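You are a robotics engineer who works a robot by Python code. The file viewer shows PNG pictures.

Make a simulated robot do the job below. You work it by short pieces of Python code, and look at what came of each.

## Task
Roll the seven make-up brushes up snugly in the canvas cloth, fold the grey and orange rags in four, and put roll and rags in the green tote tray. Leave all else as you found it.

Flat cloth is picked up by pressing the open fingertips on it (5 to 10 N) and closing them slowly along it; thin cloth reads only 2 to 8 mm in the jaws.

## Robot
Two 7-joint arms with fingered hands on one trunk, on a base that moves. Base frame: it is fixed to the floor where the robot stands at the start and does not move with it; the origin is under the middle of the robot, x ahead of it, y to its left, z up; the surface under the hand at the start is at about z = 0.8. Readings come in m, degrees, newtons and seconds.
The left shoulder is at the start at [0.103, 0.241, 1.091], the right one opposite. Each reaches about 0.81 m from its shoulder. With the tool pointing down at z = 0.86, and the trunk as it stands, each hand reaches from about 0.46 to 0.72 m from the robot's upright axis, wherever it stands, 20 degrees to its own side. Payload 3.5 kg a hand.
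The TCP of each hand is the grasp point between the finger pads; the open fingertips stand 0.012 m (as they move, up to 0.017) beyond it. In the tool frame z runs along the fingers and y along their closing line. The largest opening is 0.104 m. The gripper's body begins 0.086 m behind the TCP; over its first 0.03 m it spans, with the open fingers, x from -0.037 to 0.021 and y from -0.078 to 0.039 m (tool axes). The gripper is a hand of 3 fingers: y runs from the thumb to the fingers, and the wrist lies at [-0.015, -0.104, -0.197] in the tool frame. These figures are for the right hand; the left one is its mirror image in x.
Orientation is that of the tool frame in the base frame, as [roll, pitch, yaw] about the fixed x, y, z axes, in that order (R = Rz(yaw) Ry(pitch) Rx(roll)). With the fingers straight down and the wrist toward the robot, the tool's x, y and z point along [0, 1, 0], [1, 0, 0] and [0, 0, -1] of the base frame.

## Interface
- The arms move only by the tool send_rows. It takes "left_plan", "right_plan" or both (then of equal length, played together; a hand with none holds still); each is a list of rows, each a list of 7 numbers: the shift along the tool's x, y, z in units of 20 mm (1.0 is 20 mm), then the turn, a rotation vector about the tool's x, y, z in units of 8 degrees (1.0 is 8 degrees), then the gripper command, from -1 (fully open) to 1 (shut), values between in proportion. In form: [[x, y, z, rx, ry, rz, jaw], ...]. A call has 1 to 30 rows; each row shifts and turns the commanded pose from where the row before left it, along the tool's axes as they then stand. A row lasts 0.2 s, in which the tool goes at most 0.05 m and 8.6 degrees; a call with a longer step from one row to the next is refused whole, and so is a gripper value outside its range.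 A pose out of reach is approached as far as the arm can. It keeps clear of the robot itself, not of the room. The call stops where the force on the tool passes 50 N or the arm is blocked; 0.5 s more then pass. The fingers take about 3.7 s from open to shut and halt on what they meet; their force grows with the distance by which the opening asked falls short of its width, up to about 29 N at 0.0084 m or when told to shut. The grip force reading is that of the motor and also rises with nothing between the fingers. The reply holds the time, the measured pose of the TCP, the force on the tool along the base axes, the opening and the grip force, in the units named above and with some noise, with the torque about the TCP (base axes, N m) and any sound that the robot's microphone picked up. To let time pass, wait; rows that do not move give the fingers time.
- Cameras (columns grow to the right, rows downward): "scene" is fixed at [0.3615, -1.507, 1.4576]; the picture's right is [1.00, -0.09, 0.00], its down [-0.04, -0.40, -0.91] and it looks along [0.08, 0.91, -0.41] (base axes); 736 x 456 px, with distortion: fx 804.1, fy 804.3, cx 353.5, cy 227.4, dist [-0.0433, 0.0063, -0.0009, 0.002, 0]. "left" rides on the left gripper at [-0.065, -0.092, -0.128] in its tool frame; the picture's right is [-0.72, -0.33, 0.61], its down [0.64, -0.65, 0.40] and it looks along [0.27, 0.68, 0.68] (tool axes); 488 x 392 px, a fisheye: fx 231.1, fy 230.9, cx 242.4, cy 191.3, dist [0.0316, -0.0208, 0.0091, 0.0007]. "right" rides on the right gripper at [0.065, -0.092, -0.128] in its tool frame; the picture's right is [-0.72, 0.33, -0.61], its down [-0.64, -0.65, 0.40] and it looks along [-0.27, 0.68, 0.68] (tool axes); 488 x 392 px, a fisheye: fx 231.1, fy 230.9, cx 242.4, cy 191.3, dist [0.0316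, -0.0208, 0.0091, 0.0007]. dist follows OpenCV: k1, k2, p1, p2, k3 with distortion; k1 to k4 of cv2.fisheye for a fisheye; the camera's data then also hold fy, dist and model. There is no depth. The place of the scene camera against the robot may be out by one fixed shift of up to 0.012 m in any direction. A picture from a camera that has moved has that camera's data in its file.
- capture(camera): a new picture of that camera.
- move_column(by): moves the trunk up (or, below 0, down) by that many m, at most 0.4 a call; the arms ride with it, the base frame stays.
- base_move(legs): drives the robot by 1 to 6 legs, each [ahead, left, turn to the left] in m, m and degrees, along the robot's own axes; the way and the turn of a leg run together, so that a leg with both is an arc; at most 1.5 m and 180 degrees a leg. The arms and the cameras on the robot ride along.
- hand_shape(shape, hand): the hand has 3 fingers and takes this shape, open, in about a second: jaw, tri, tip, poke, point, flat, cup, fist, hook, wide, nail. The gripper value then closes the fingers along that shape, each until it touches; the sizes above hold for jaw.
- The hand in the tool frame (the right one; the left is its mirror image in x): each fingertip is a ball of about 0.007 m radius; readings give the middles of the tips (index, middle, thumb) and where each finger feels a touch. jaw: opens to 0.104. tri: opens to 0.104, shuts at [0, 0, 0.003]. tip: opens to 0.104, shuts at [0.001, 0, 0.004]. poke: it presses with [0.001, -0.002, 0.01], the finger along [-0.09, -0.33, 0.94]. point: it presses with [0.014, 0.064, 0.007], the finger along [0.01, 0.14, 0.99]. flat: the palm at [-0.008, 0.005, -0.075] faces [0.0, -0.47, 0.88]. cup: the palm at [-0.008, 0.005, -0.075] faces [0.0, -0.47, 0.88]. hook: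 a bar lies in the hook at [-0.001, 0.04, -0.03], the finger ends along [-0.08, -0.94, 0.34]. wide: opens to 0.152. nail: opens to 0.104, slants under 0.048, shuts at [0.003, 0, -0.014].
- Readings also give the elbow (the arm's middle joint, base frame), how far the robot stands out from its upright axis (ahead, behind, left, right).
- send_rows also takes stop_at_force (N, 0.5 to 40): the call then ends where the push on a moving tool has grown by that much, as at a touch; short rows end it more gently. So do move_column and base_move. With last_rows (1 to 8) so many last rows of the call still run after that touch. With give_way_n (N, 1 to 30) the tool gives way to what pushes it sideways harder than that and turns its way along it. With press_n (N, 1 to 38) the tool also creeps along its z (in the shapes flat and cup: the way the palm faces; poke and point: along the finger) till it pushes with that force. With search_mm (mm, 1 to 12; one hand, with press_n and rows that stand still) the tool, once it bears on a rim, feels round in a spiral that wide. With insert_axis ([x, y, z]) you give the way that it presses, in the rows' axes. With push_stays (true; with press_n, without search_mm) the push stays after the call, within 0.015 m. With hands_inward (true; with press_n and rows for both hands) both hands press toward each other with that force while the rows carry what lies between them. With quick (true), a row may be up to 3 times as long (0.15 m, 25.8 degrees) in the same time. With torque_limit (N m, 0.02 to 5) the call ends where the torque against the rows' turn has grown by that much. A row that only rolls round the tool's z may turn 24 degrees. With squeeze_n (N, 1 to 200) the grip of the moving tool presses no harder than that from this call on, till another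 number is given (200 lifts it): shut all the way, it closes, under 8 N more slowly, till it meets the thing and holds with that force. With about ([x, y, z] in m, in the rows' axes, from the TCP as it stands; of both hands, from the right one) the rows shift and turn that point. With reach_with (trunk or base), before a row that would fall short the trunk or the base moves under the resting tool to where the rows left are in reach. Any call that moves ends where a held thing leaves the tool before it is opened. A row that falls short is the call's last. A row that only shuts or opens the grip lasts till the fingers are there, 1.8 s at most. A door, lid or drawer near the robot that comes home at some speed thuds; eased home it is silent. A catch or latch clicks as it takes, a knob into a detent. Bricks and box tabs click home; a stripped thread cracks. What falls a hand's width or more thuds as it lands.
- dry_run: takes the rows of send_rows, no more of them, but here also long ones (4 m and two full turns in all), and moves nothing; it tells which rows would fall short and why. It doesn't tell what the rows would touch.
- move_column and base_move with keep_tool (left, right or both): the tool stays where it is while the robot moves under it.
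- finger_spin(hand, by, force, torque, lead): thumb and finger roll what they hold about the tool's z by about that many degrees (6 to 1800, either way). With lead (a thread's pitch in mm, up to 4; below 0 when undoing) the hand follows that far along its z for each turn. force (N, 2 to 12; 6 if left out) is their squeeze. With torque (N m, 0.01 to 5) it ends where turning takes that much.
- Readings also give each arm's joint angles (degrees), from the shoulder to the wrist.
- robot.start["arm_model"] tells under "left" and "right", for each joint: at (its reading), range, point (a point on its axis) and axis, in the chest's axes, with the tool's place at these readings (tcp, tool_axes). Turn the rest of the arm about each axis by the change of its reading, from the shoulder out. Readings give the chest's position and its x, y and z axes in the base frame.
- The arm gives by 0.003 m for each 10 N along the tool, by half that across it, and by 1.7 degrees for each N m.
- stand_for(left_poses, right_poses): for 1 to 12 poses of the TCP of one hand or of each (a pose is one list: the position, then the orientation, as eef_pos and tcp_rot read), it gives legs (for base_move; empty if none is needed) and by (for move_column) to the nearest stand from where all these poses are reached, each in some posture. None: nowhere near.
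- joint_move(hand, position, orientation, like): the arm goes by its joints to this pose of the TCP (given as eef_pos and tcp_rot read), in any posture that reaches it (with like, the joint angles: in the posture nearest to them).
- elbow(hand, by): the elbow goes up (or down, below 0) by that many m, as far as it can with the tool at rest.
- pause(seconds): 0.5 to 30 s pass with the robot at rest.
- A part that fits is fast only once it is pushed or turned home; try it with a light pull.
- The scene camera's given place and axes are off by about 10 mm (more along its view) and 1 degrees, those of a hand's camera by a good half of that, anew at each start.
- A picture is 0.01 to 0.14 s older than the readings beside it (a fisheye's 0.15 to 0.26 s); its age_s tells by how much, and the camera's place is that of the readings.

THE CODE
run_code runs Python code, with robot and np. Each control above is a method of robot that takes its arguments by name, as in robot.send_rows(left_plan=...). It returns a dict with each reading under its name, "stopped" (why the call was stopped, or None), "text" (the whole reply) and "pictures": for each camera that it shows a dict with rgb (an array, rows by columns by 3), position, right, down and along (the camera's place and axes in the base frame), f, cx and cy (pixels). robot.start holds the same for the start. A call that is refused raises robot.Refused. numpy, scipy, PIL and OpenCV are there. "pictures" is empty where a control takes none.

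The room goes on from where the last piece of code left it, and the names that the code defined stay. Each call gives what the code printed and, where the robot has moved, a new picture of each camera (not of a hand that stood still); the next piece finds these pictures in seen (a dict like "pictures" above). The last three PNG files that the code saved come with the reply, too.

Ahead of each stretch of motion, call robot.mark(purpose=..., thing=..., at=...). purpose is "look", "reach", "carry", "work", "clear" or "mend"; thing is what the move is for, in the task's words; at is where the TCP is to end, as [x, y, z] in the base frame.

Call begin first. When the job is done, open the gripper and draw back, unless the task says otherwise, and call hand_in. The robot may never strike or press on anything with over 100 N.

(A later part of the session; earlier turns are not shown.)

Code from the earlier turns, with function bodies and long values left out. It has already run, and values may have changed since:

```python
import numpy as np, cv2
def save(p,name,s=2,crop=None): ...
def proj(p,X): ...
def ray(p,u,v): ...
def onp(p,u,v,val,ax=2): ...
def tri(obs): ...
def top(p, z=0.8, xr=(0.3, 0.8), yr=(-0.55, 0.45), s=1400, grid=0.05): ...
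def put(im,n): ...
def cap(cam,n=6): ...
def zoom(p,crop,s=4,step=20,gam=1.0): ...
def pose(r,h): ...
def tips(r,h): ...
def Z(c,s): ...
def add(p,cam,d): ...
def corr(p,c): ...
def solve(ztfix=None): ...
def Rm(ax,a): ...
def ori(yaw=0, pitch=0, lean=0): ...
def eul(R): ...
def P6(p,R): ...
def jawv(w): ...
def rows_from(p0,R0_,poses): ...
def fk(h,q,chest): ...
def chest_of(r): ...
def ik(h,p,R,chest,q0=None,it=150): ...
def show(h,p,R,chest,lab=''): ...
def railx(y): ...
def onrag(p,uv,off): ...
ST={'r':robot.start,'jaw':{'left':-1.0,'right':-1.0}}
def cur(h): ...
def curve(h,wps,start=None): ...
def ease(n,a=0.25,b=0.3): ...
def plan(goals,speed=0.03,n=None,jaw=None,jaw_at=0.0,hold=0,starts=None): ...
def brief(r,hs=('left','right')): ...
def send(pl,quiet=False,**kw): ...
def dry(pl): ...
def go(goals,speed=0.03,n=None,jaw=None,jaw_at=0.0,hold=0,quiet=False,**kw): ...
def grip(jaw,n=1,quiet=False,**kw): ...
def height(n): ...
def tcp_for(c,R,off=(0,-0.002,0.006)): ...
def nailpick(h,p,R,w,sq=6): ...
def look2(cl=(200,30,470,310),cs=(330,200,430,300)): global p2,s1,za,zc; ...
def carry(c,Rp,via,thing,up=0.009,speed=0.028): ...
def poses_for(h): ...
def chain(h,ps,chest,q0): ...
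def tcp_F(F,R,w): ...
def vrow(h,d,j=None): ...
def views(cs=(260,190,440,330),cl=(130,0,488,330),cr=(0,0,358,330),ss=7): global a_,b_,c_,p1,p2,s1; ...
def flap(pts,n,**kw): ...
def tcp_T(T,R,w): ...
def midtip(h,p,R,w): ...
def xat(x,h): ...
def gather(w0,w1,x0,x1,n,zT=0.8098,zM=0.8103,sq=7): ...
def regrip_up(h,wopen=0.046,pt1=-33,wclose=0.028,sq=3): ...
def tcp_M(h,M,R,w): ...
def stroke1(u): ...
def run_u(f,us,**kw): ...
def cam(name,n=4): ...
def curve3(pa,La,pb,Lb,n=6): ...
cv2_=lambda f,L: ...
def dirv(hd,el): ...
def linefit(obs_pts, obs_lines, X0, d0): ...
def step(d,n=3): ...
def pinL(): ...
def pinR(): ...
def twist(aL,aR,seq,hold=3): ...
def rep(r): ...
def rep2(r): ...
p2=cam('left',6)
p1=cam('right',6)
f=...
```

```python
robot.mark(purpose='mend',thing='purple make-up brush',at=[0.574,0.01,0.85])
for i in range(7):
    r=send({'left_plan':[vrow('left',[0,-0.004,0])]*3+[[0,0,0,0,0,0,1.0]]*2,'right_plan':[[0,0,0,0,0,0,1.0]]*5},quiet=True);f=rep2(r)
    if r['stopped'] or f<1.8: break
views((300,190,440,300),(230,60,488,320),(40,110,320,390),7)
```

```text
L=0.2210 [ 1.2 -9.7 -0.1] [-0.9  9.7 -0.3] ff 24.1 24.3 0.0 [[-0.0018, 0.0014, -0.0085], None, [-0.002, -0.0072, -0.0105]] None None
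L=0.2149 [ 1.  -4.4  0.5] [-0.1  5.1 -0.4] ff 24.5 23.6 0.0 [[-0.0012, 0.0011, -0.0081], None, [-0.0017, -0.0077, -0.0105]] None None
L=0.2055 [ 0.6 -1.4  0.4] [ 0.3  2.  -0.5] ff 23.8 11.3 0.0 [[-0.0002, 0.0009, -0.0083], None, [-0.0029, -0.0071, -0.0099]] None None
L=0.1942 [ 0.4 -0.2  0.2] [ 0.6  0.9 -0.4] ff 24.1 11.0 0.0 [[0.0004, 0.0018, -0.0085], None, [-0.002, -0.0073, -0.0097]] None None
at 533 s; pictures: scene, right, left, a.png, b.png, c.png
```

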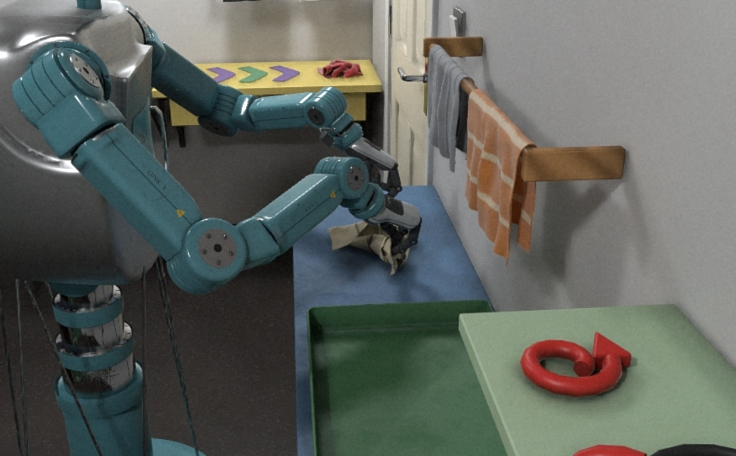

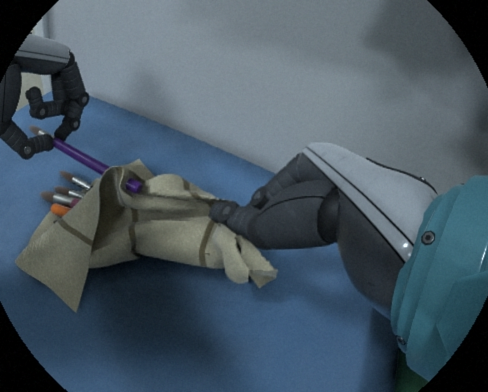

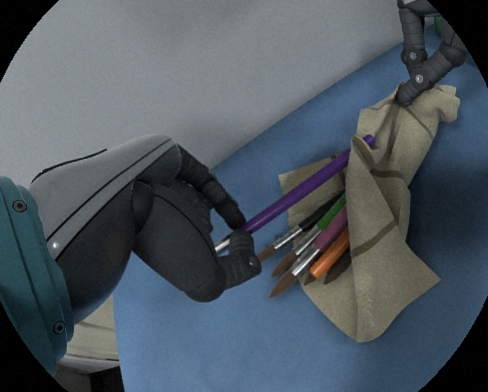

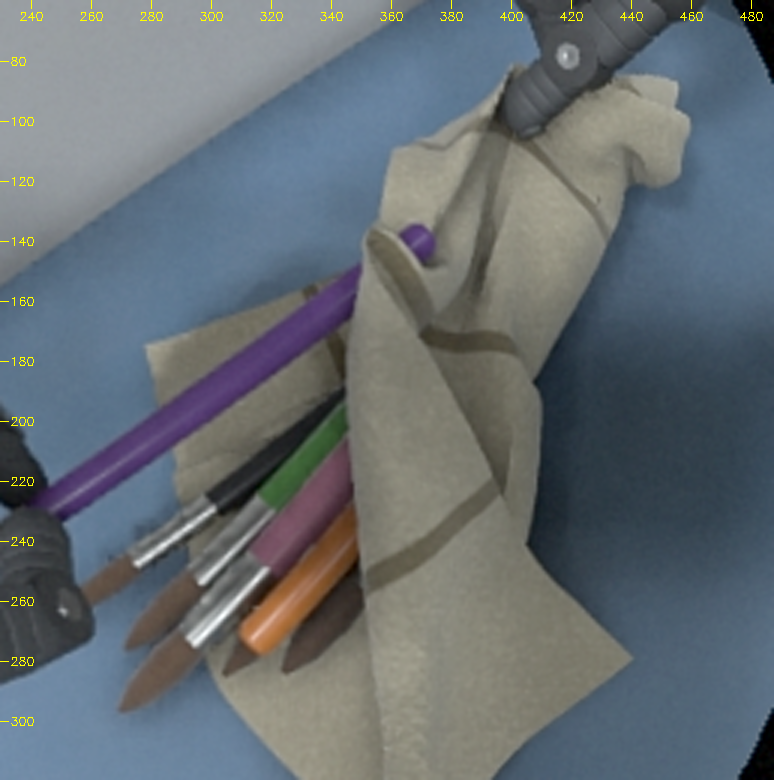

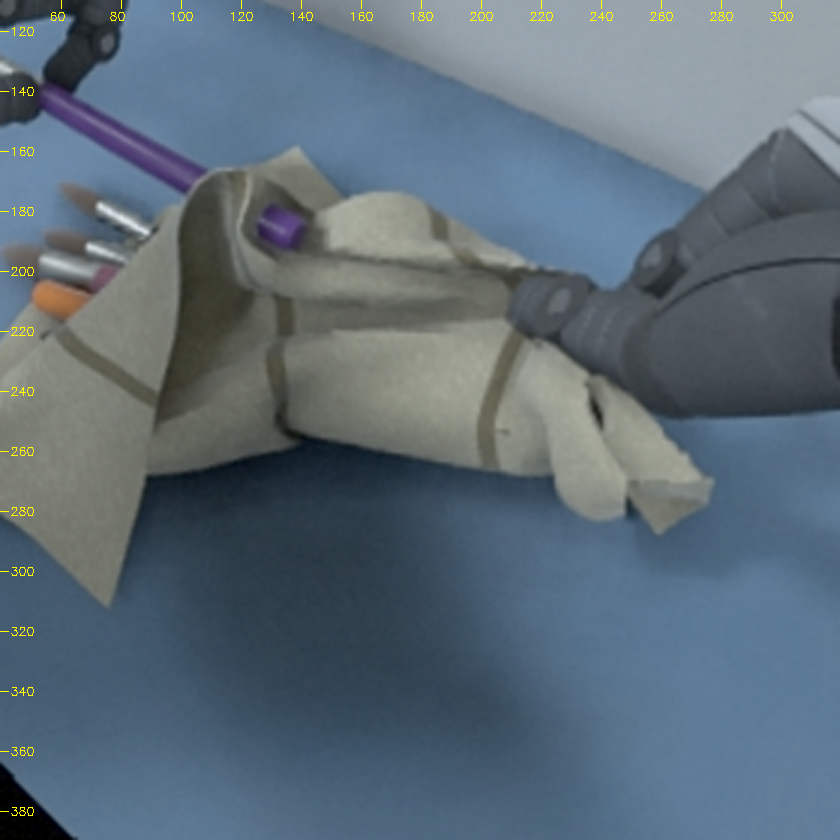

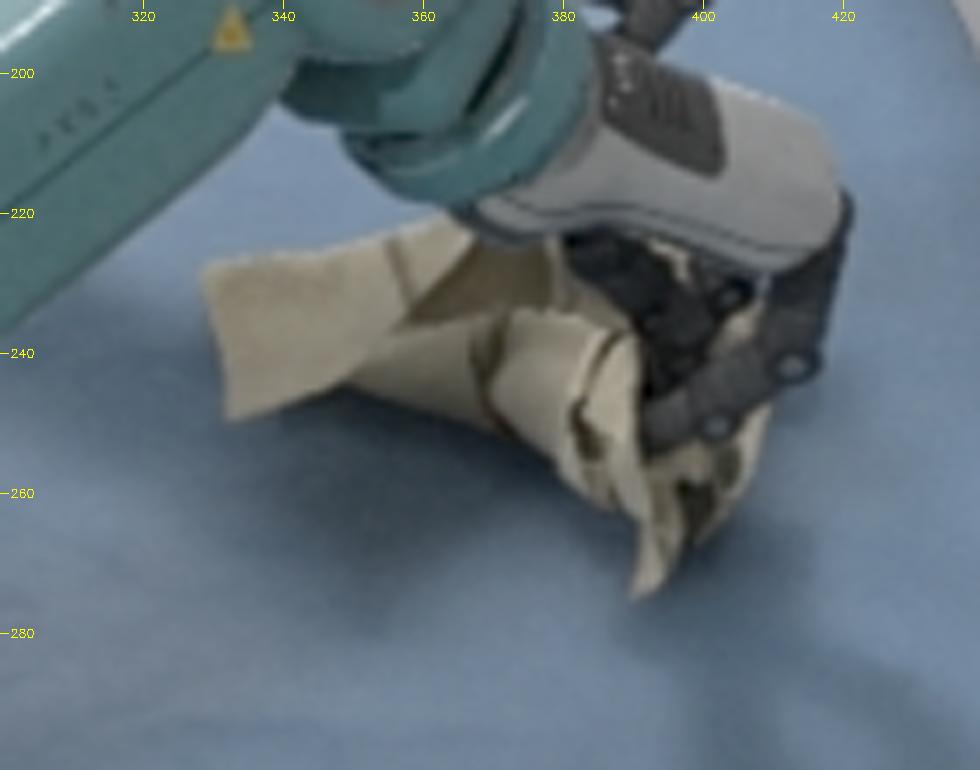

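```python
print(ST['r']['right_fingertips'])
robot.mark(purpose='clear',thing='canvas cloth',at=[0.575,-0.16,0.90])
r=grip({'right':jawv(0.04)},n=2,quiet=True);print(r['right_opening'],r['right_fingertips'])
pR,RR=cur('right')
r=go({'right':[(pR+[0,-0.01,0.03],RR),(np.array([0.575,-0.165,0.905]),ori(0,0,-25))]},speed=0.015,hold=2)
views((320,200,440,300),(230,60,488,340),(40,130,320,392),8)
```

```text
[[0.0051, -0.0048, 0.0008], [-0.0103, -0.0041, 0.0008], [0.0224, 0.0072, -0.0023]]
0.04 [[0.0054, 0.0273, 0.0038], [-0.0108, 0.0269, 0.0042], [-0.0001, -0.0277, 0.0032]]
t=535.5 stopped=None
 r p=[ 0.5749 -0.1651  0.9054] rot=[179.9, -25.0, 90.2] F=[1.5, 0.9, 2.1] open=0.0400 ff=0.1 q=[ 48  17 -44  97  28 -72  57]
 extra {'left_mean force': [0.47, 0.49, -0.47], 'left_touch': [[0.0007, 0.0007, -0.0077], None, [-0.0022, -0.0066, -0.0097]], 'right_mean force': [1.27, 0.91, 2.15], "right joints allow a turn about the tool's z of": [110.0, -110.0]}
at 536 s; pictures: scene, right, a.png, b.png, c.png
```

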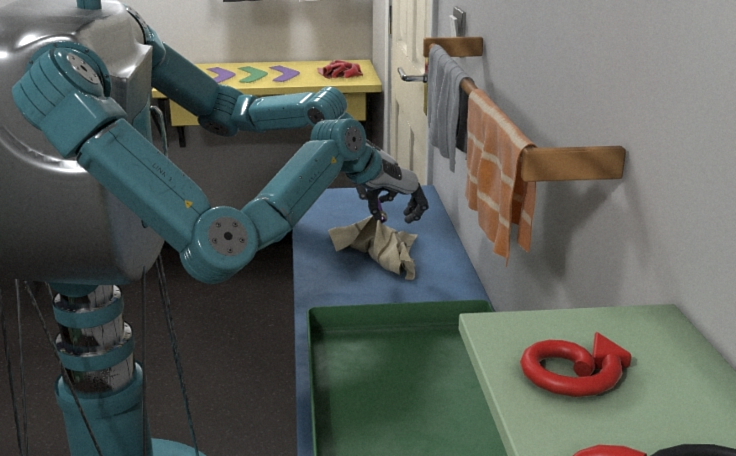

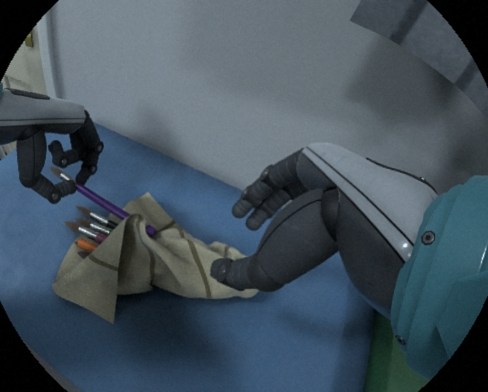

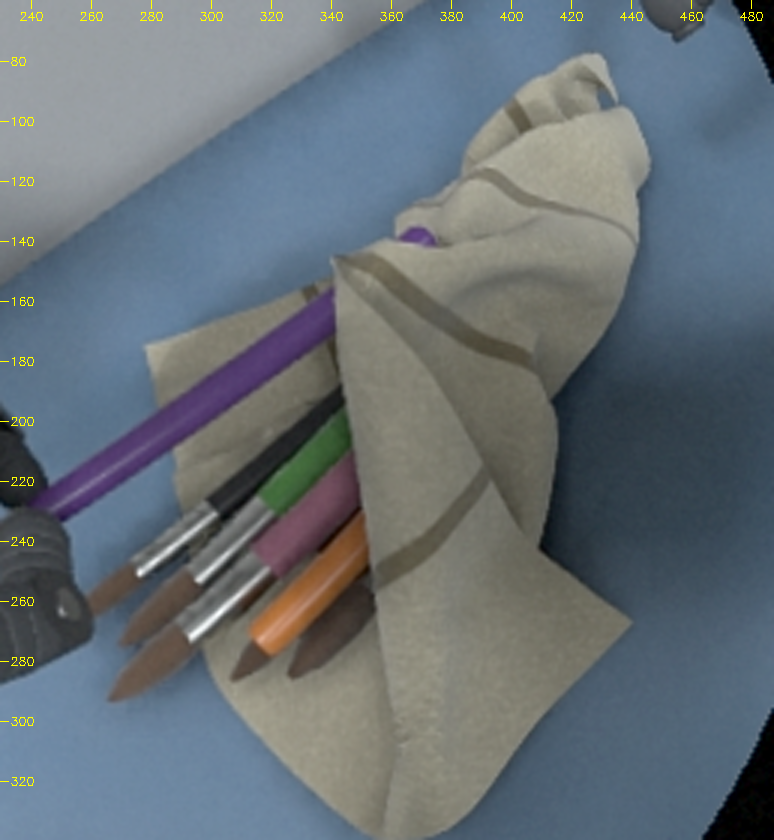

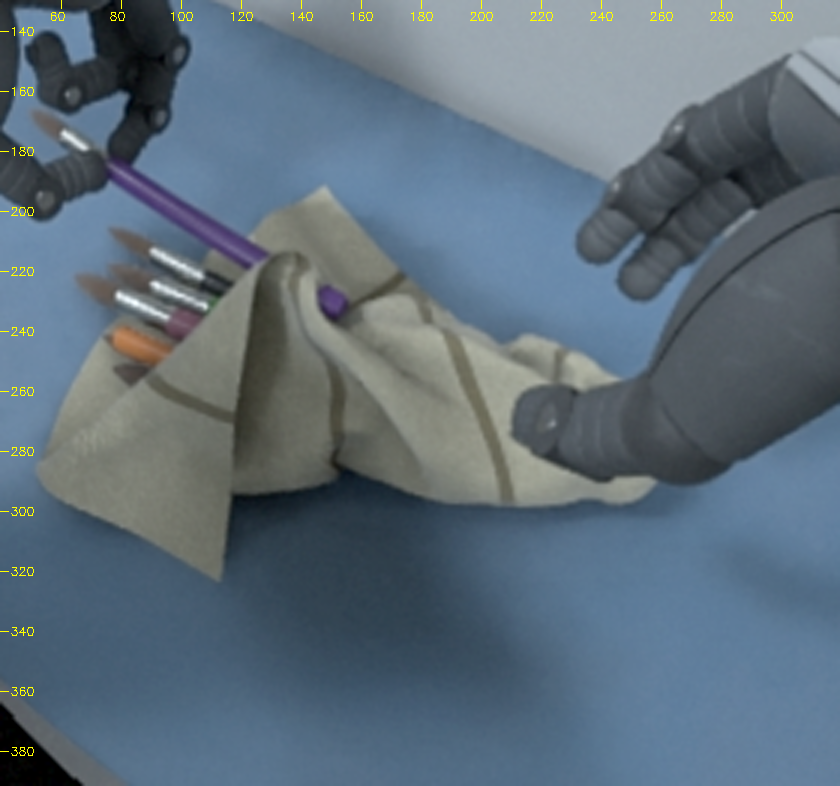

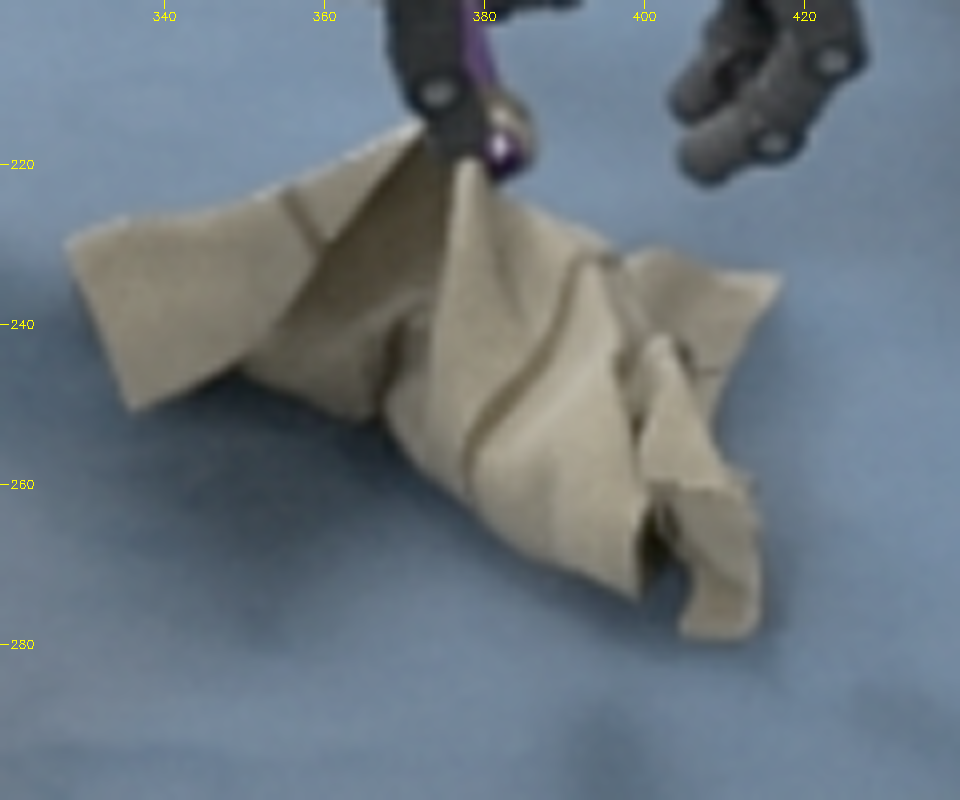

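```python
p2=cam('left',6);p1=cam('right',6);s1=cam('scene',6)
put(np.hstack([zoom(p2,(325,105,415,195),8,gam=0.7),zoom(p1,(110,195,200,285),8,gam=0.7),zoom(s1,(360,200,405,245),16,gam=0.7)]),'a.png')
put(np.hstack([top(p2,0.815,(0.42,0.70),(-0.26,0.08),2400),top(p1,0.815,(0.42,0.70),(-0.26,0.08),2400)]),'c.png')
print('end',tri([(p2,370,138),(p1,152,231),(s1,382,218)]),pinL())
print('stripe top',tri([(p2,344,148),(p1,138,216)]))
print('r stripe top',tri([(p2,388,118),(p1,189,240),(s1,393,231.5)]))
print('mid stripe bottom',tri([(p1,152,284),(s1,366.5,251)]))
```

```text
end (array([ 0.5675, -0.0916,  0.8659]), [array([0.9, 0. ]), array([-0.4, -0.8]), array([0. , 0.2])]) [0.5706 0.0211 0.859 ]
stripe top (array([ 0.5735, -0.072 ,  0.8673]), [array([ 0.1, -0. ]), array([-0. , -0.1])])
r stripe top (array([ 0.5831, -0.1253,  0.8519]), [array([-0.9, -0.2]), array([0.5, 0.2]), array([-0.4, -0. ])])
mid stripe bottom (array([ 0.5365, -0.1044,  0.8043]), [array([-0.2,  0.3]), array([ 0.2, -0.1])])
at 536 s; pictures: c.png
```

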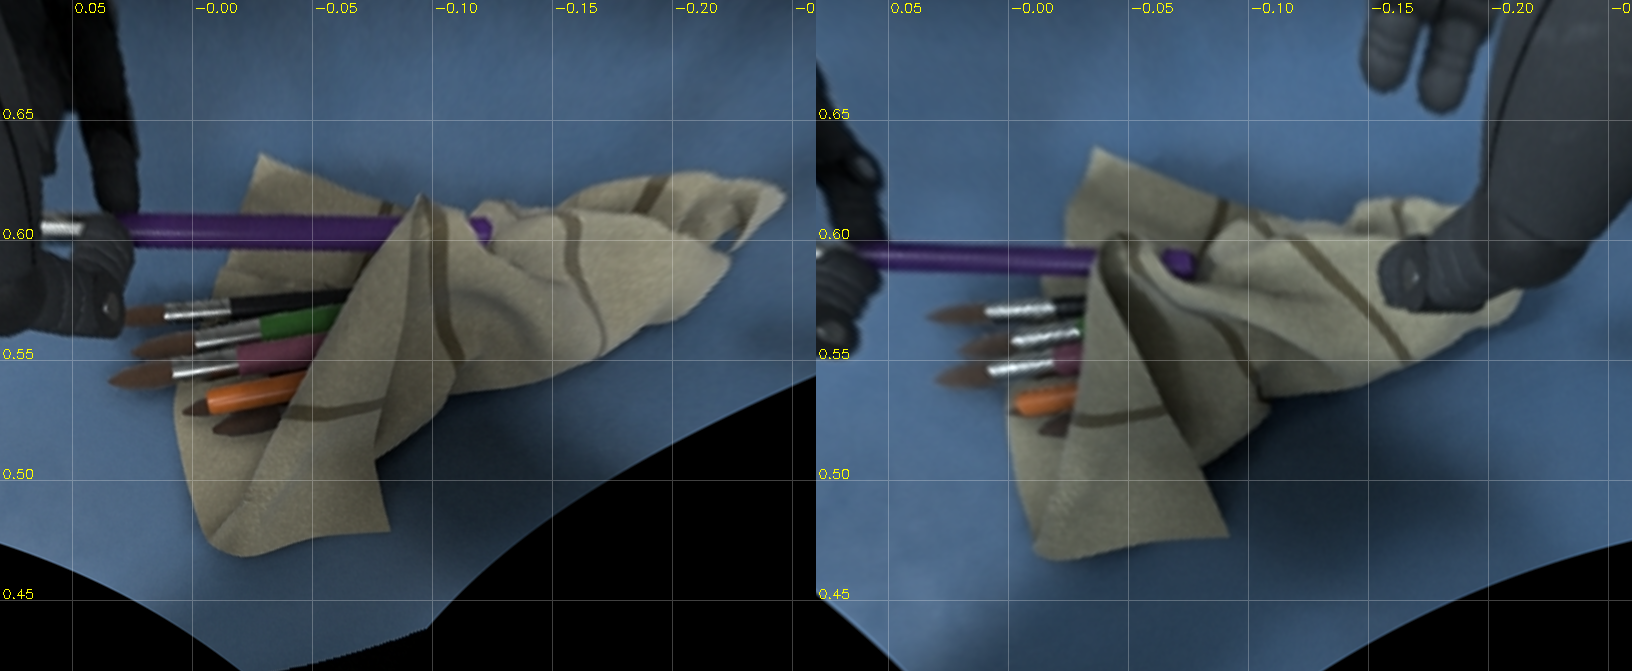

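```python
put(zoom(p2,(325,105,415,195),9,gam=0.7),'a.png');put(zoom(p1,(110,195,200,285),9,gam=0.7),'b.png');put(zoom(s1,(360,200,405,245),16,gam=0.7),'c.png')
```

```text
at 536 s; pictures: a.png, b.png, c.png
```

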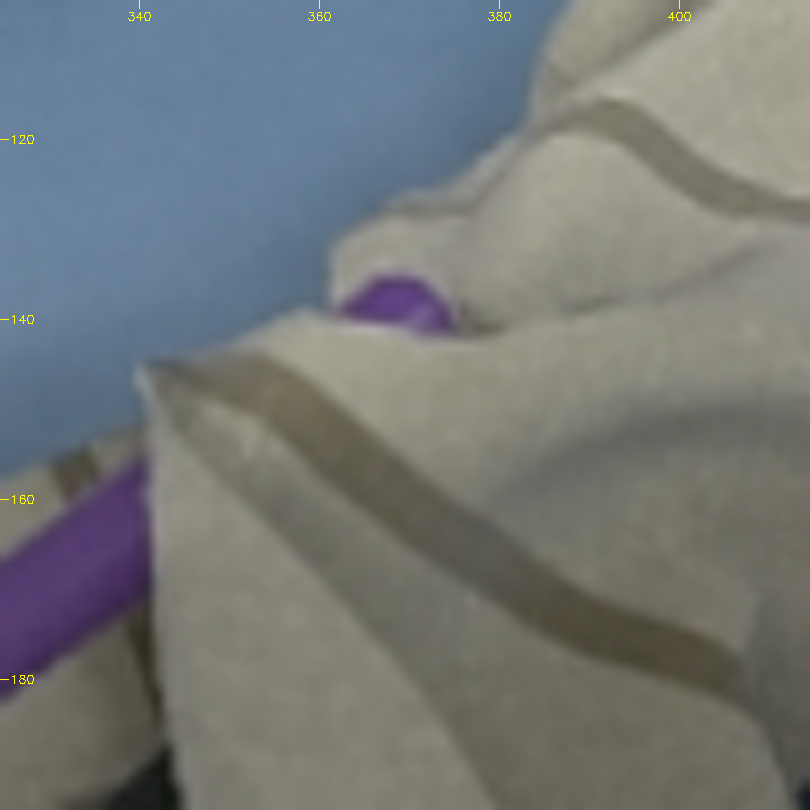

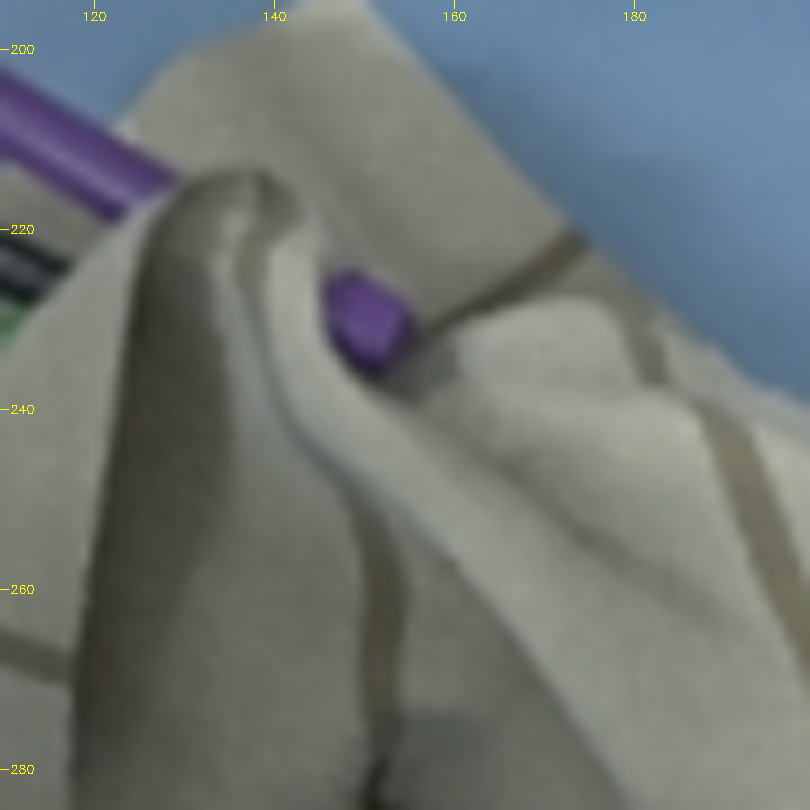

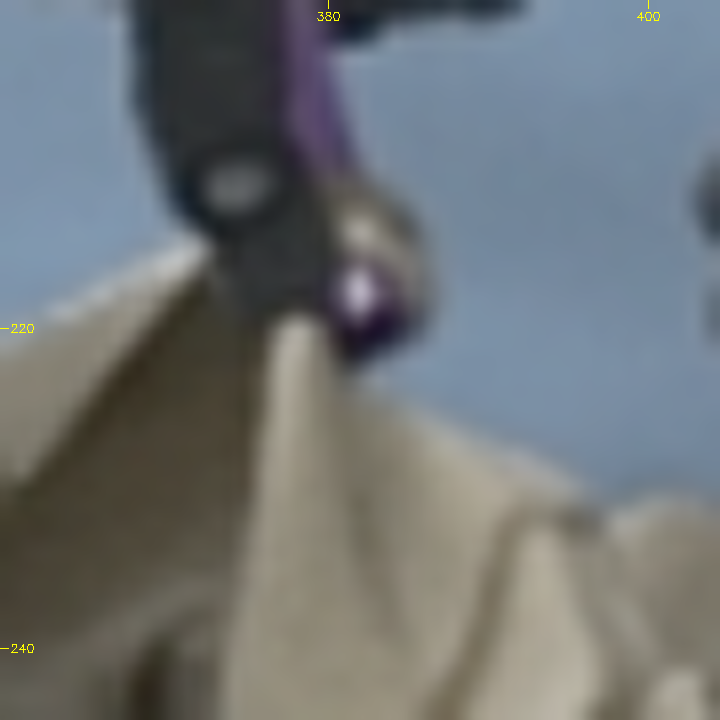

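```python
pL,RL=cur('left');print(pL)
robot.mark(purpose='mend',thing='canvas cloth',at=[0.472,0.02,0.815])
wp=[(np.array([0.545,0.02,0.857]),RL),(np.array([0.51,0.02,0.85]),RL),(np.array([0.485,0.02,0.835]),RL),(np.array([0.47,0.02,0.815]),RL)]
pl=plan({'left':wp,'right':[(np.array([0.53,-0.15,0.905]),ori(0,1,-20))]},speed=0.01,hold=2)
print(dry(pl).split('\n')[0])
r=send(pl);rep2(r)
views((290,190,440,300),(200,60,488,340),(40,130,320,392),7)
```

```text
[0.5735 0.0196 0.8511]
18 rows: every row is in reach
left fingertips at the last pose, as now bent (base frame): [[0.476, 0.017, 0.827], [0.469, 0.039, 0.871], [0.458, 0.02, 0.829]]
right fingertips at the last pose, as now bent (base frame): [[0.557, -0.143, 0.903], [0.557, -0.159, 0.897], [0.502, -0.149, 0.903]]
every row is in reach
t=539.3 stopped=None
 l p=[0.4703 0.0196 0.8144] rot=[180.0, 9.8, 88.0] F=[0.6, 0.7, -0.1] open=0.0000 ff=23.8 q=[ 30  41 -47 118  20 -70  57]
 r p=[ 0.5296 -0.1496  0.905 ] rot=[-179.0, -20.0, 89.6] F=[0.7, 1.4, 0.7] open=0.0400 ff=0.1 q=[ 47  16 -48 105  22 -82  62]
 extra {'left_mean force': [0.61, 0.6, -0.24], 'left_touch': [[0.0003, 0.0009, -0.0077], None, [-0.0025, -0.0076, -0.01]], 'right_mean force': [0.69, 1.33, 0.94], "left joints allow a turn about the tool's z of": [220.0, -60.0], "right joints allow a turn about the tool's z of": [50.0, -150.0]}
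L=0.1969 [0.5 0.1 0.5] [-0.3  0.3 -0.8] ff 23.8 0.1 0.04 [[0.0003, 0.0009, -0.0077], None, [-0.0025, -0.0076, -0.01]] None None
at 539 s; pictures: scene, right, left, a.png, b.png, c.png
```

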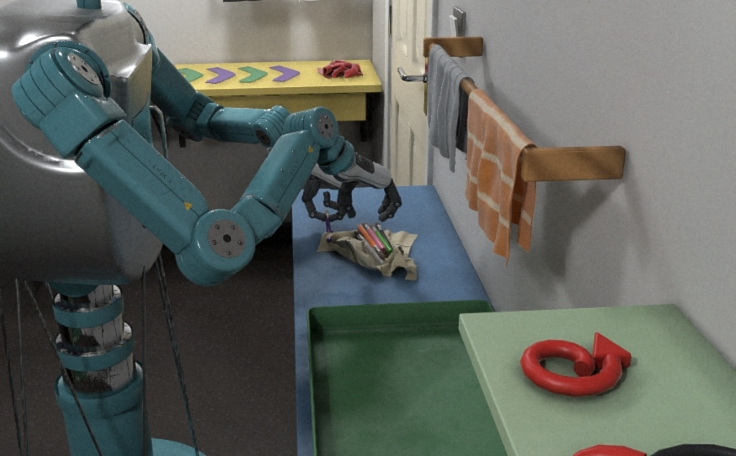

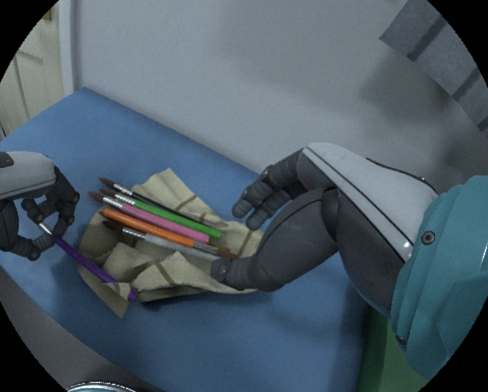

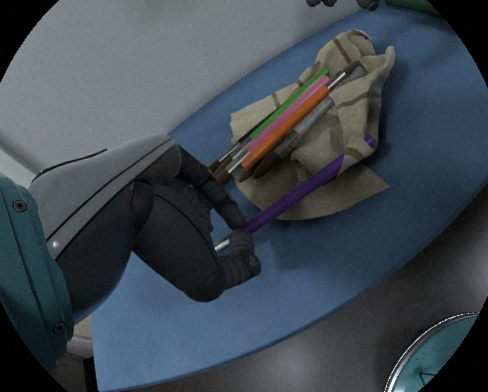

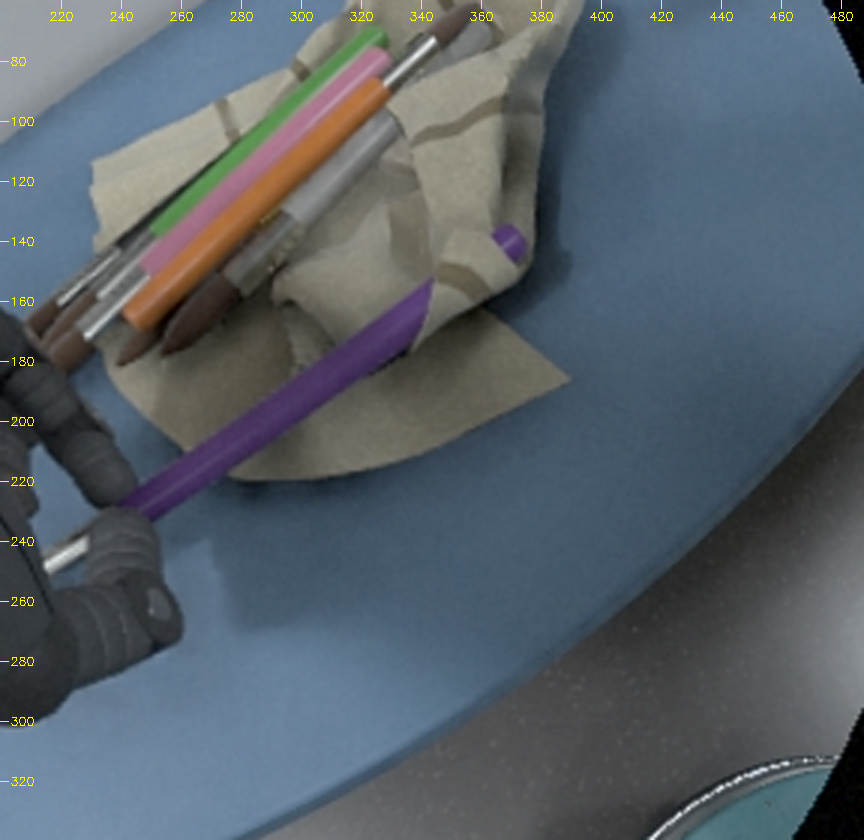

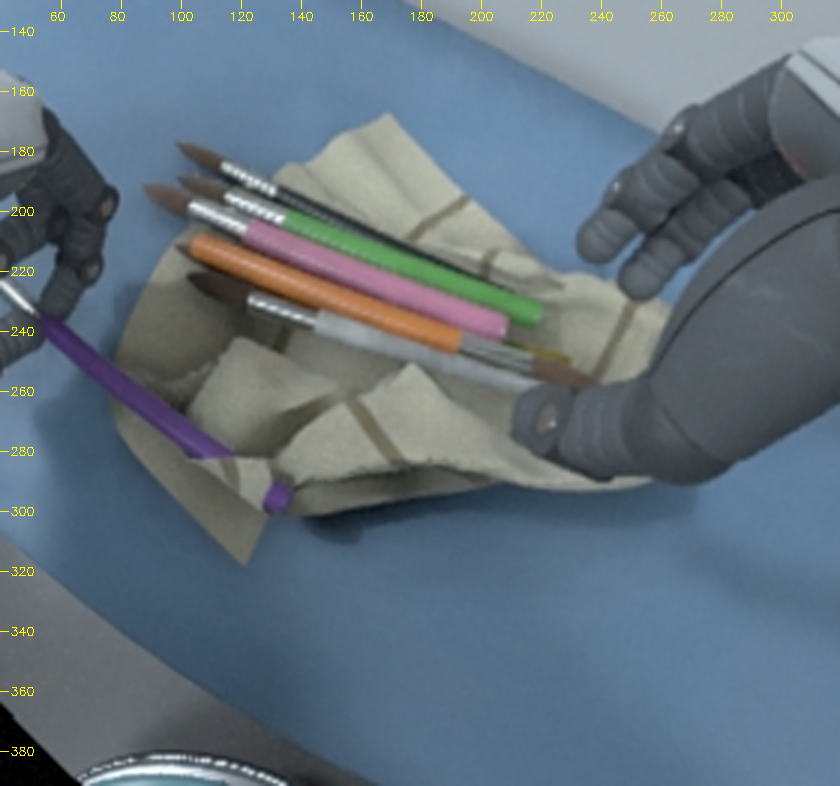

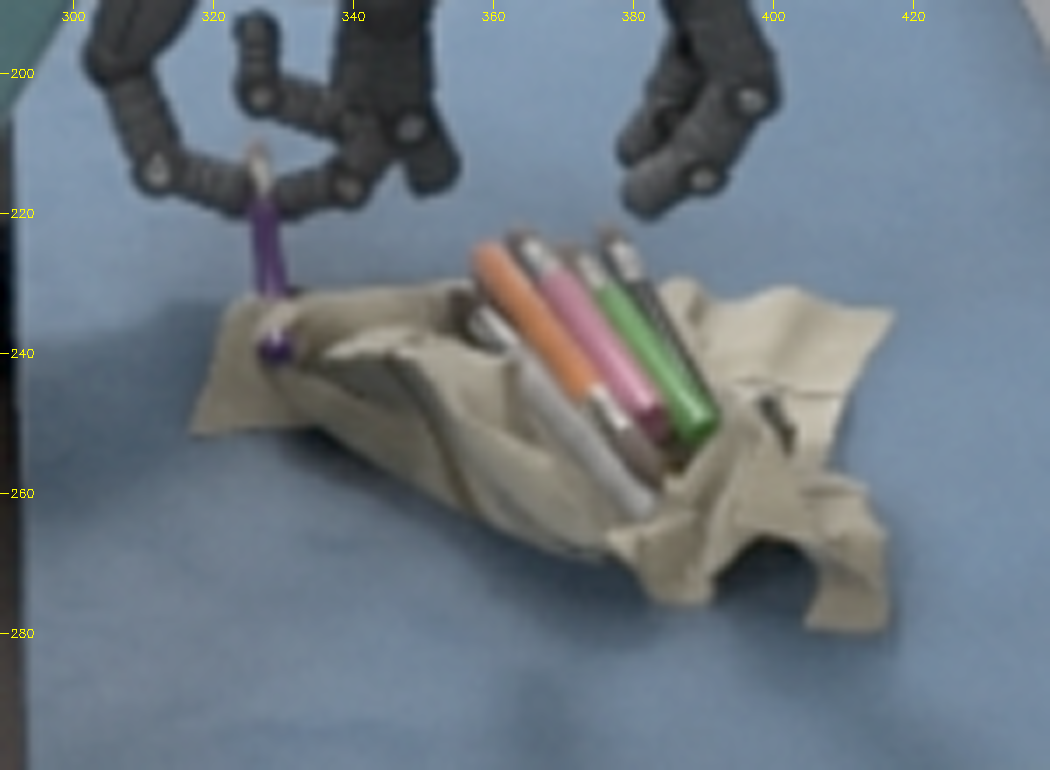

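```python
p2=cam('left',4);p1=cam('right',4);s1=cam('scene',4)
put(np.hstack([top(p2,0.815,(0.42,0.68),(-0.24,0.06),2600),top(p1,0.815,(0.42,0.68),(-0.24,0.06),2600)]),'c.png')
put(np.hstack([zoom(p2,(280,70,410,200),7,gam=0.7),zoom(p1,(85,205,215,335),7,gam=0.7)]),'a.png')
print('end',tri([(p2,370,140),(p1,132,295),(s1,329,239)]),pinL())
print('r stripe edge',tri([(p2,338,106),(p1,156,263)]),tri([(p2,368,96),(p1,171,283)]))
print('peak',tri([(p2,330,93),(p1,177,251),(s1,363,241)]))
print('left peak',tri([(p2,292,156),(p1,119,242)]))
print('white',tri([(p2,297,132),(p1,145,236)]))
```

```text
end (array([ 0.4647, -0.0902,  0.8273]), [array([-0.3,  0.6]), array([ 0.7, -0.1]), array([-0.2, -0.2])]) [0.4673 0.0211 0.8223]
r stripe edge (array([ 0.5034, -0.0953,  0.8344]), [array([-0.1,  0.1]), array([0. , 0.1])]) (array([ 0.4922, -0.1179,  0.8356]), [array([-0.2,  0. ]), array([0. , 0.2])])
peak (array([ 0.5291, -0.1071,  0.8276]), [array([0.4, 0.9]), array([ 0.5, -0.2]), array([ 0. , -0.3])])
left peak (array([ 0.5084, -0.0444,  0.8144]), [array([-0.4,  0. ]), array([0.1, 0.3])])
white (array([ 0.5324, -0.0641,  0.8107]), [array([-0.1,  0.1]), array([0.1, 0.1])])
at 539 s; pictures: c.png, a.png
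```

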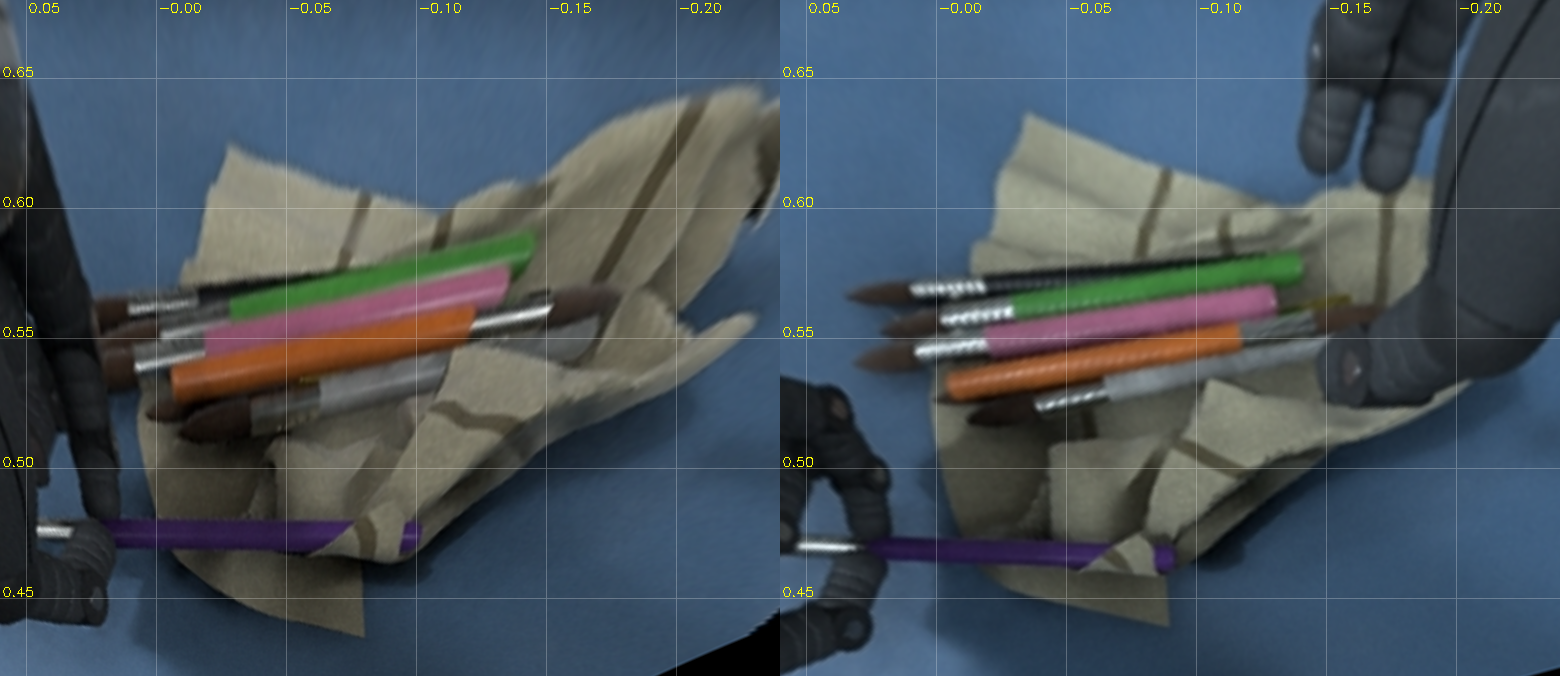

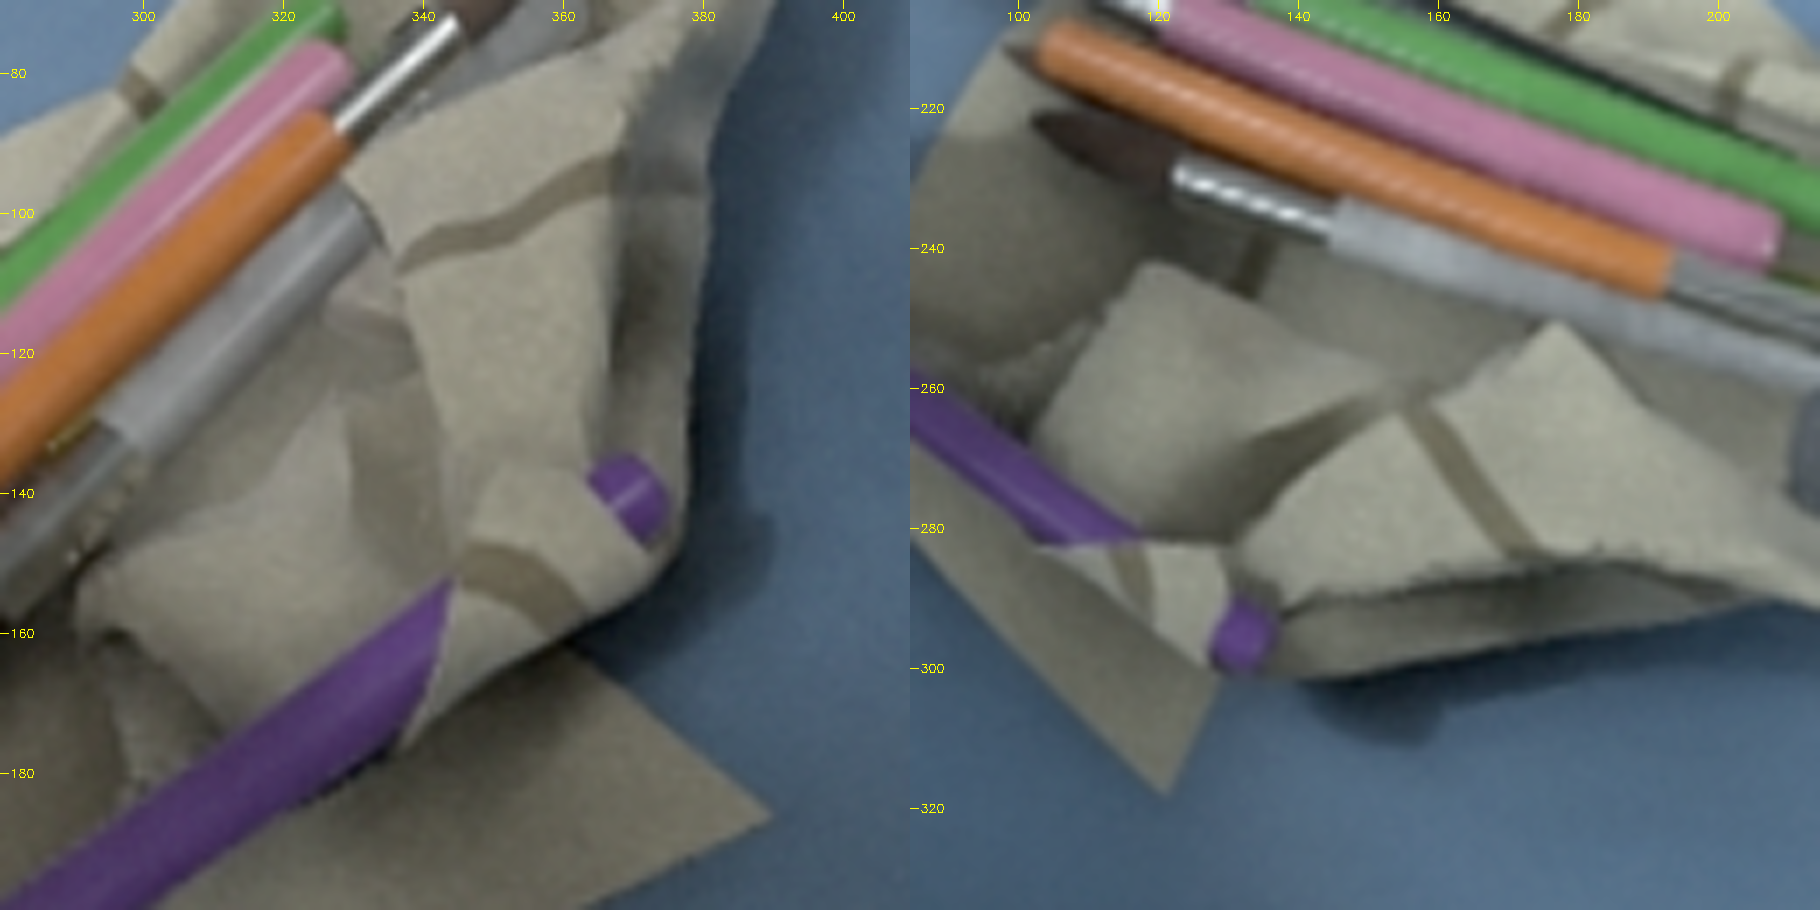

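```python
pL,RL=cur('left')
Rr=ori(0,0,-22);w=0.026
X=tcp_T([0.476,-0.074,0.85],Rr,w)
robot.mark(purpose='mend',thing='canvas cloth',at=[float(a) for a in X-[0,0,0.04]])
pl=plan({'left':[(np.array([0.449,0.022,0.807]),RL)],'right':[(X+[0.01,-0.02,0.02],Rr),(X,Rr)]},speed=0.015,hold=2,jaw={'right':jawv(w)})
print(dry(pl).split('\n')[0])
print(dry(plan({'left':[(np.array([0.449,0.022,0.807]),RL)],'right':[(X-[0,0,0.04],Rr)]})).split('\n')[0])
r=send(pl);rep2(r)
views((290,190,440,300),(260,40,460,240),(120,160,320,360),7)
```

```text
11 rows: every row is in reach
left fingertips at the last pose, as now bent (base frame): [[0.455, 0.02, 0.82], [0.447, 0.041, 0.864], [0.437, 0.023, 0.821]]
right fingertips at the last pose, as now bent (base frame): [[0.523, -0.068, 0.851], [0.523, -0.084, 0.845], [0.468, -0.074, 0.85]]
every row is in reach
6 rows: every row is in reach
left fingertips at the last pose, as now bent (base frame): [[0.455, 0.02, 0.82], [0.447, 0.041, 0.864], [0.437, 0.023, 0.821]]
right fingertips at the last pose, as now bent (base frame): [[0.523, -0.068, 0.811], [0.523, -0.084, 0.805], [0.468, -0.074, 0.81]]
every row is in reach
t=541.6 stopped=None
 l p=[0.4492 0.0214 0.8073] rot=[180.0, 9.8, 88.0] F=[0.7, 0.0, 0.2] open=0.0000 ff=24.3 q=[ 26  43 -47 121  18 -69  59]
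 r p=[ 0.4963 -0.0754  0.8525] rot=[-179.8, -21.9, 89.8] F=[1.1, 1.1, 2.0] open=0.0259 ff=0.0 q=[ 41   7 -56 100  10 -76  69]
 extra {'left_mean force': [0.6, 0.08, 0.12], 'left_touch': [[0.0004, 0.0008, -0.0088], None, [-0.0021, -0.0068, -0.0107]], 'right_mean force': [1.47, 0.58, 1.85], "left joints allow a turn about the tool's z of": [220.0, -50.0], "right joints allow a turn about the tool's z of": [60.0, -60.0]}
L=0.1140 [ 0.5 -0.4  0.9] [ 0.5 -0.4  0.1] ff 24.3 0.0 0.0259 [[0.0004, 0.0008, -0.0088], None, [-0.0021, -0.0068, -0.0107]] None None
at 542 s; pictures: scene, right, left, a.png, b.png, c.png
```

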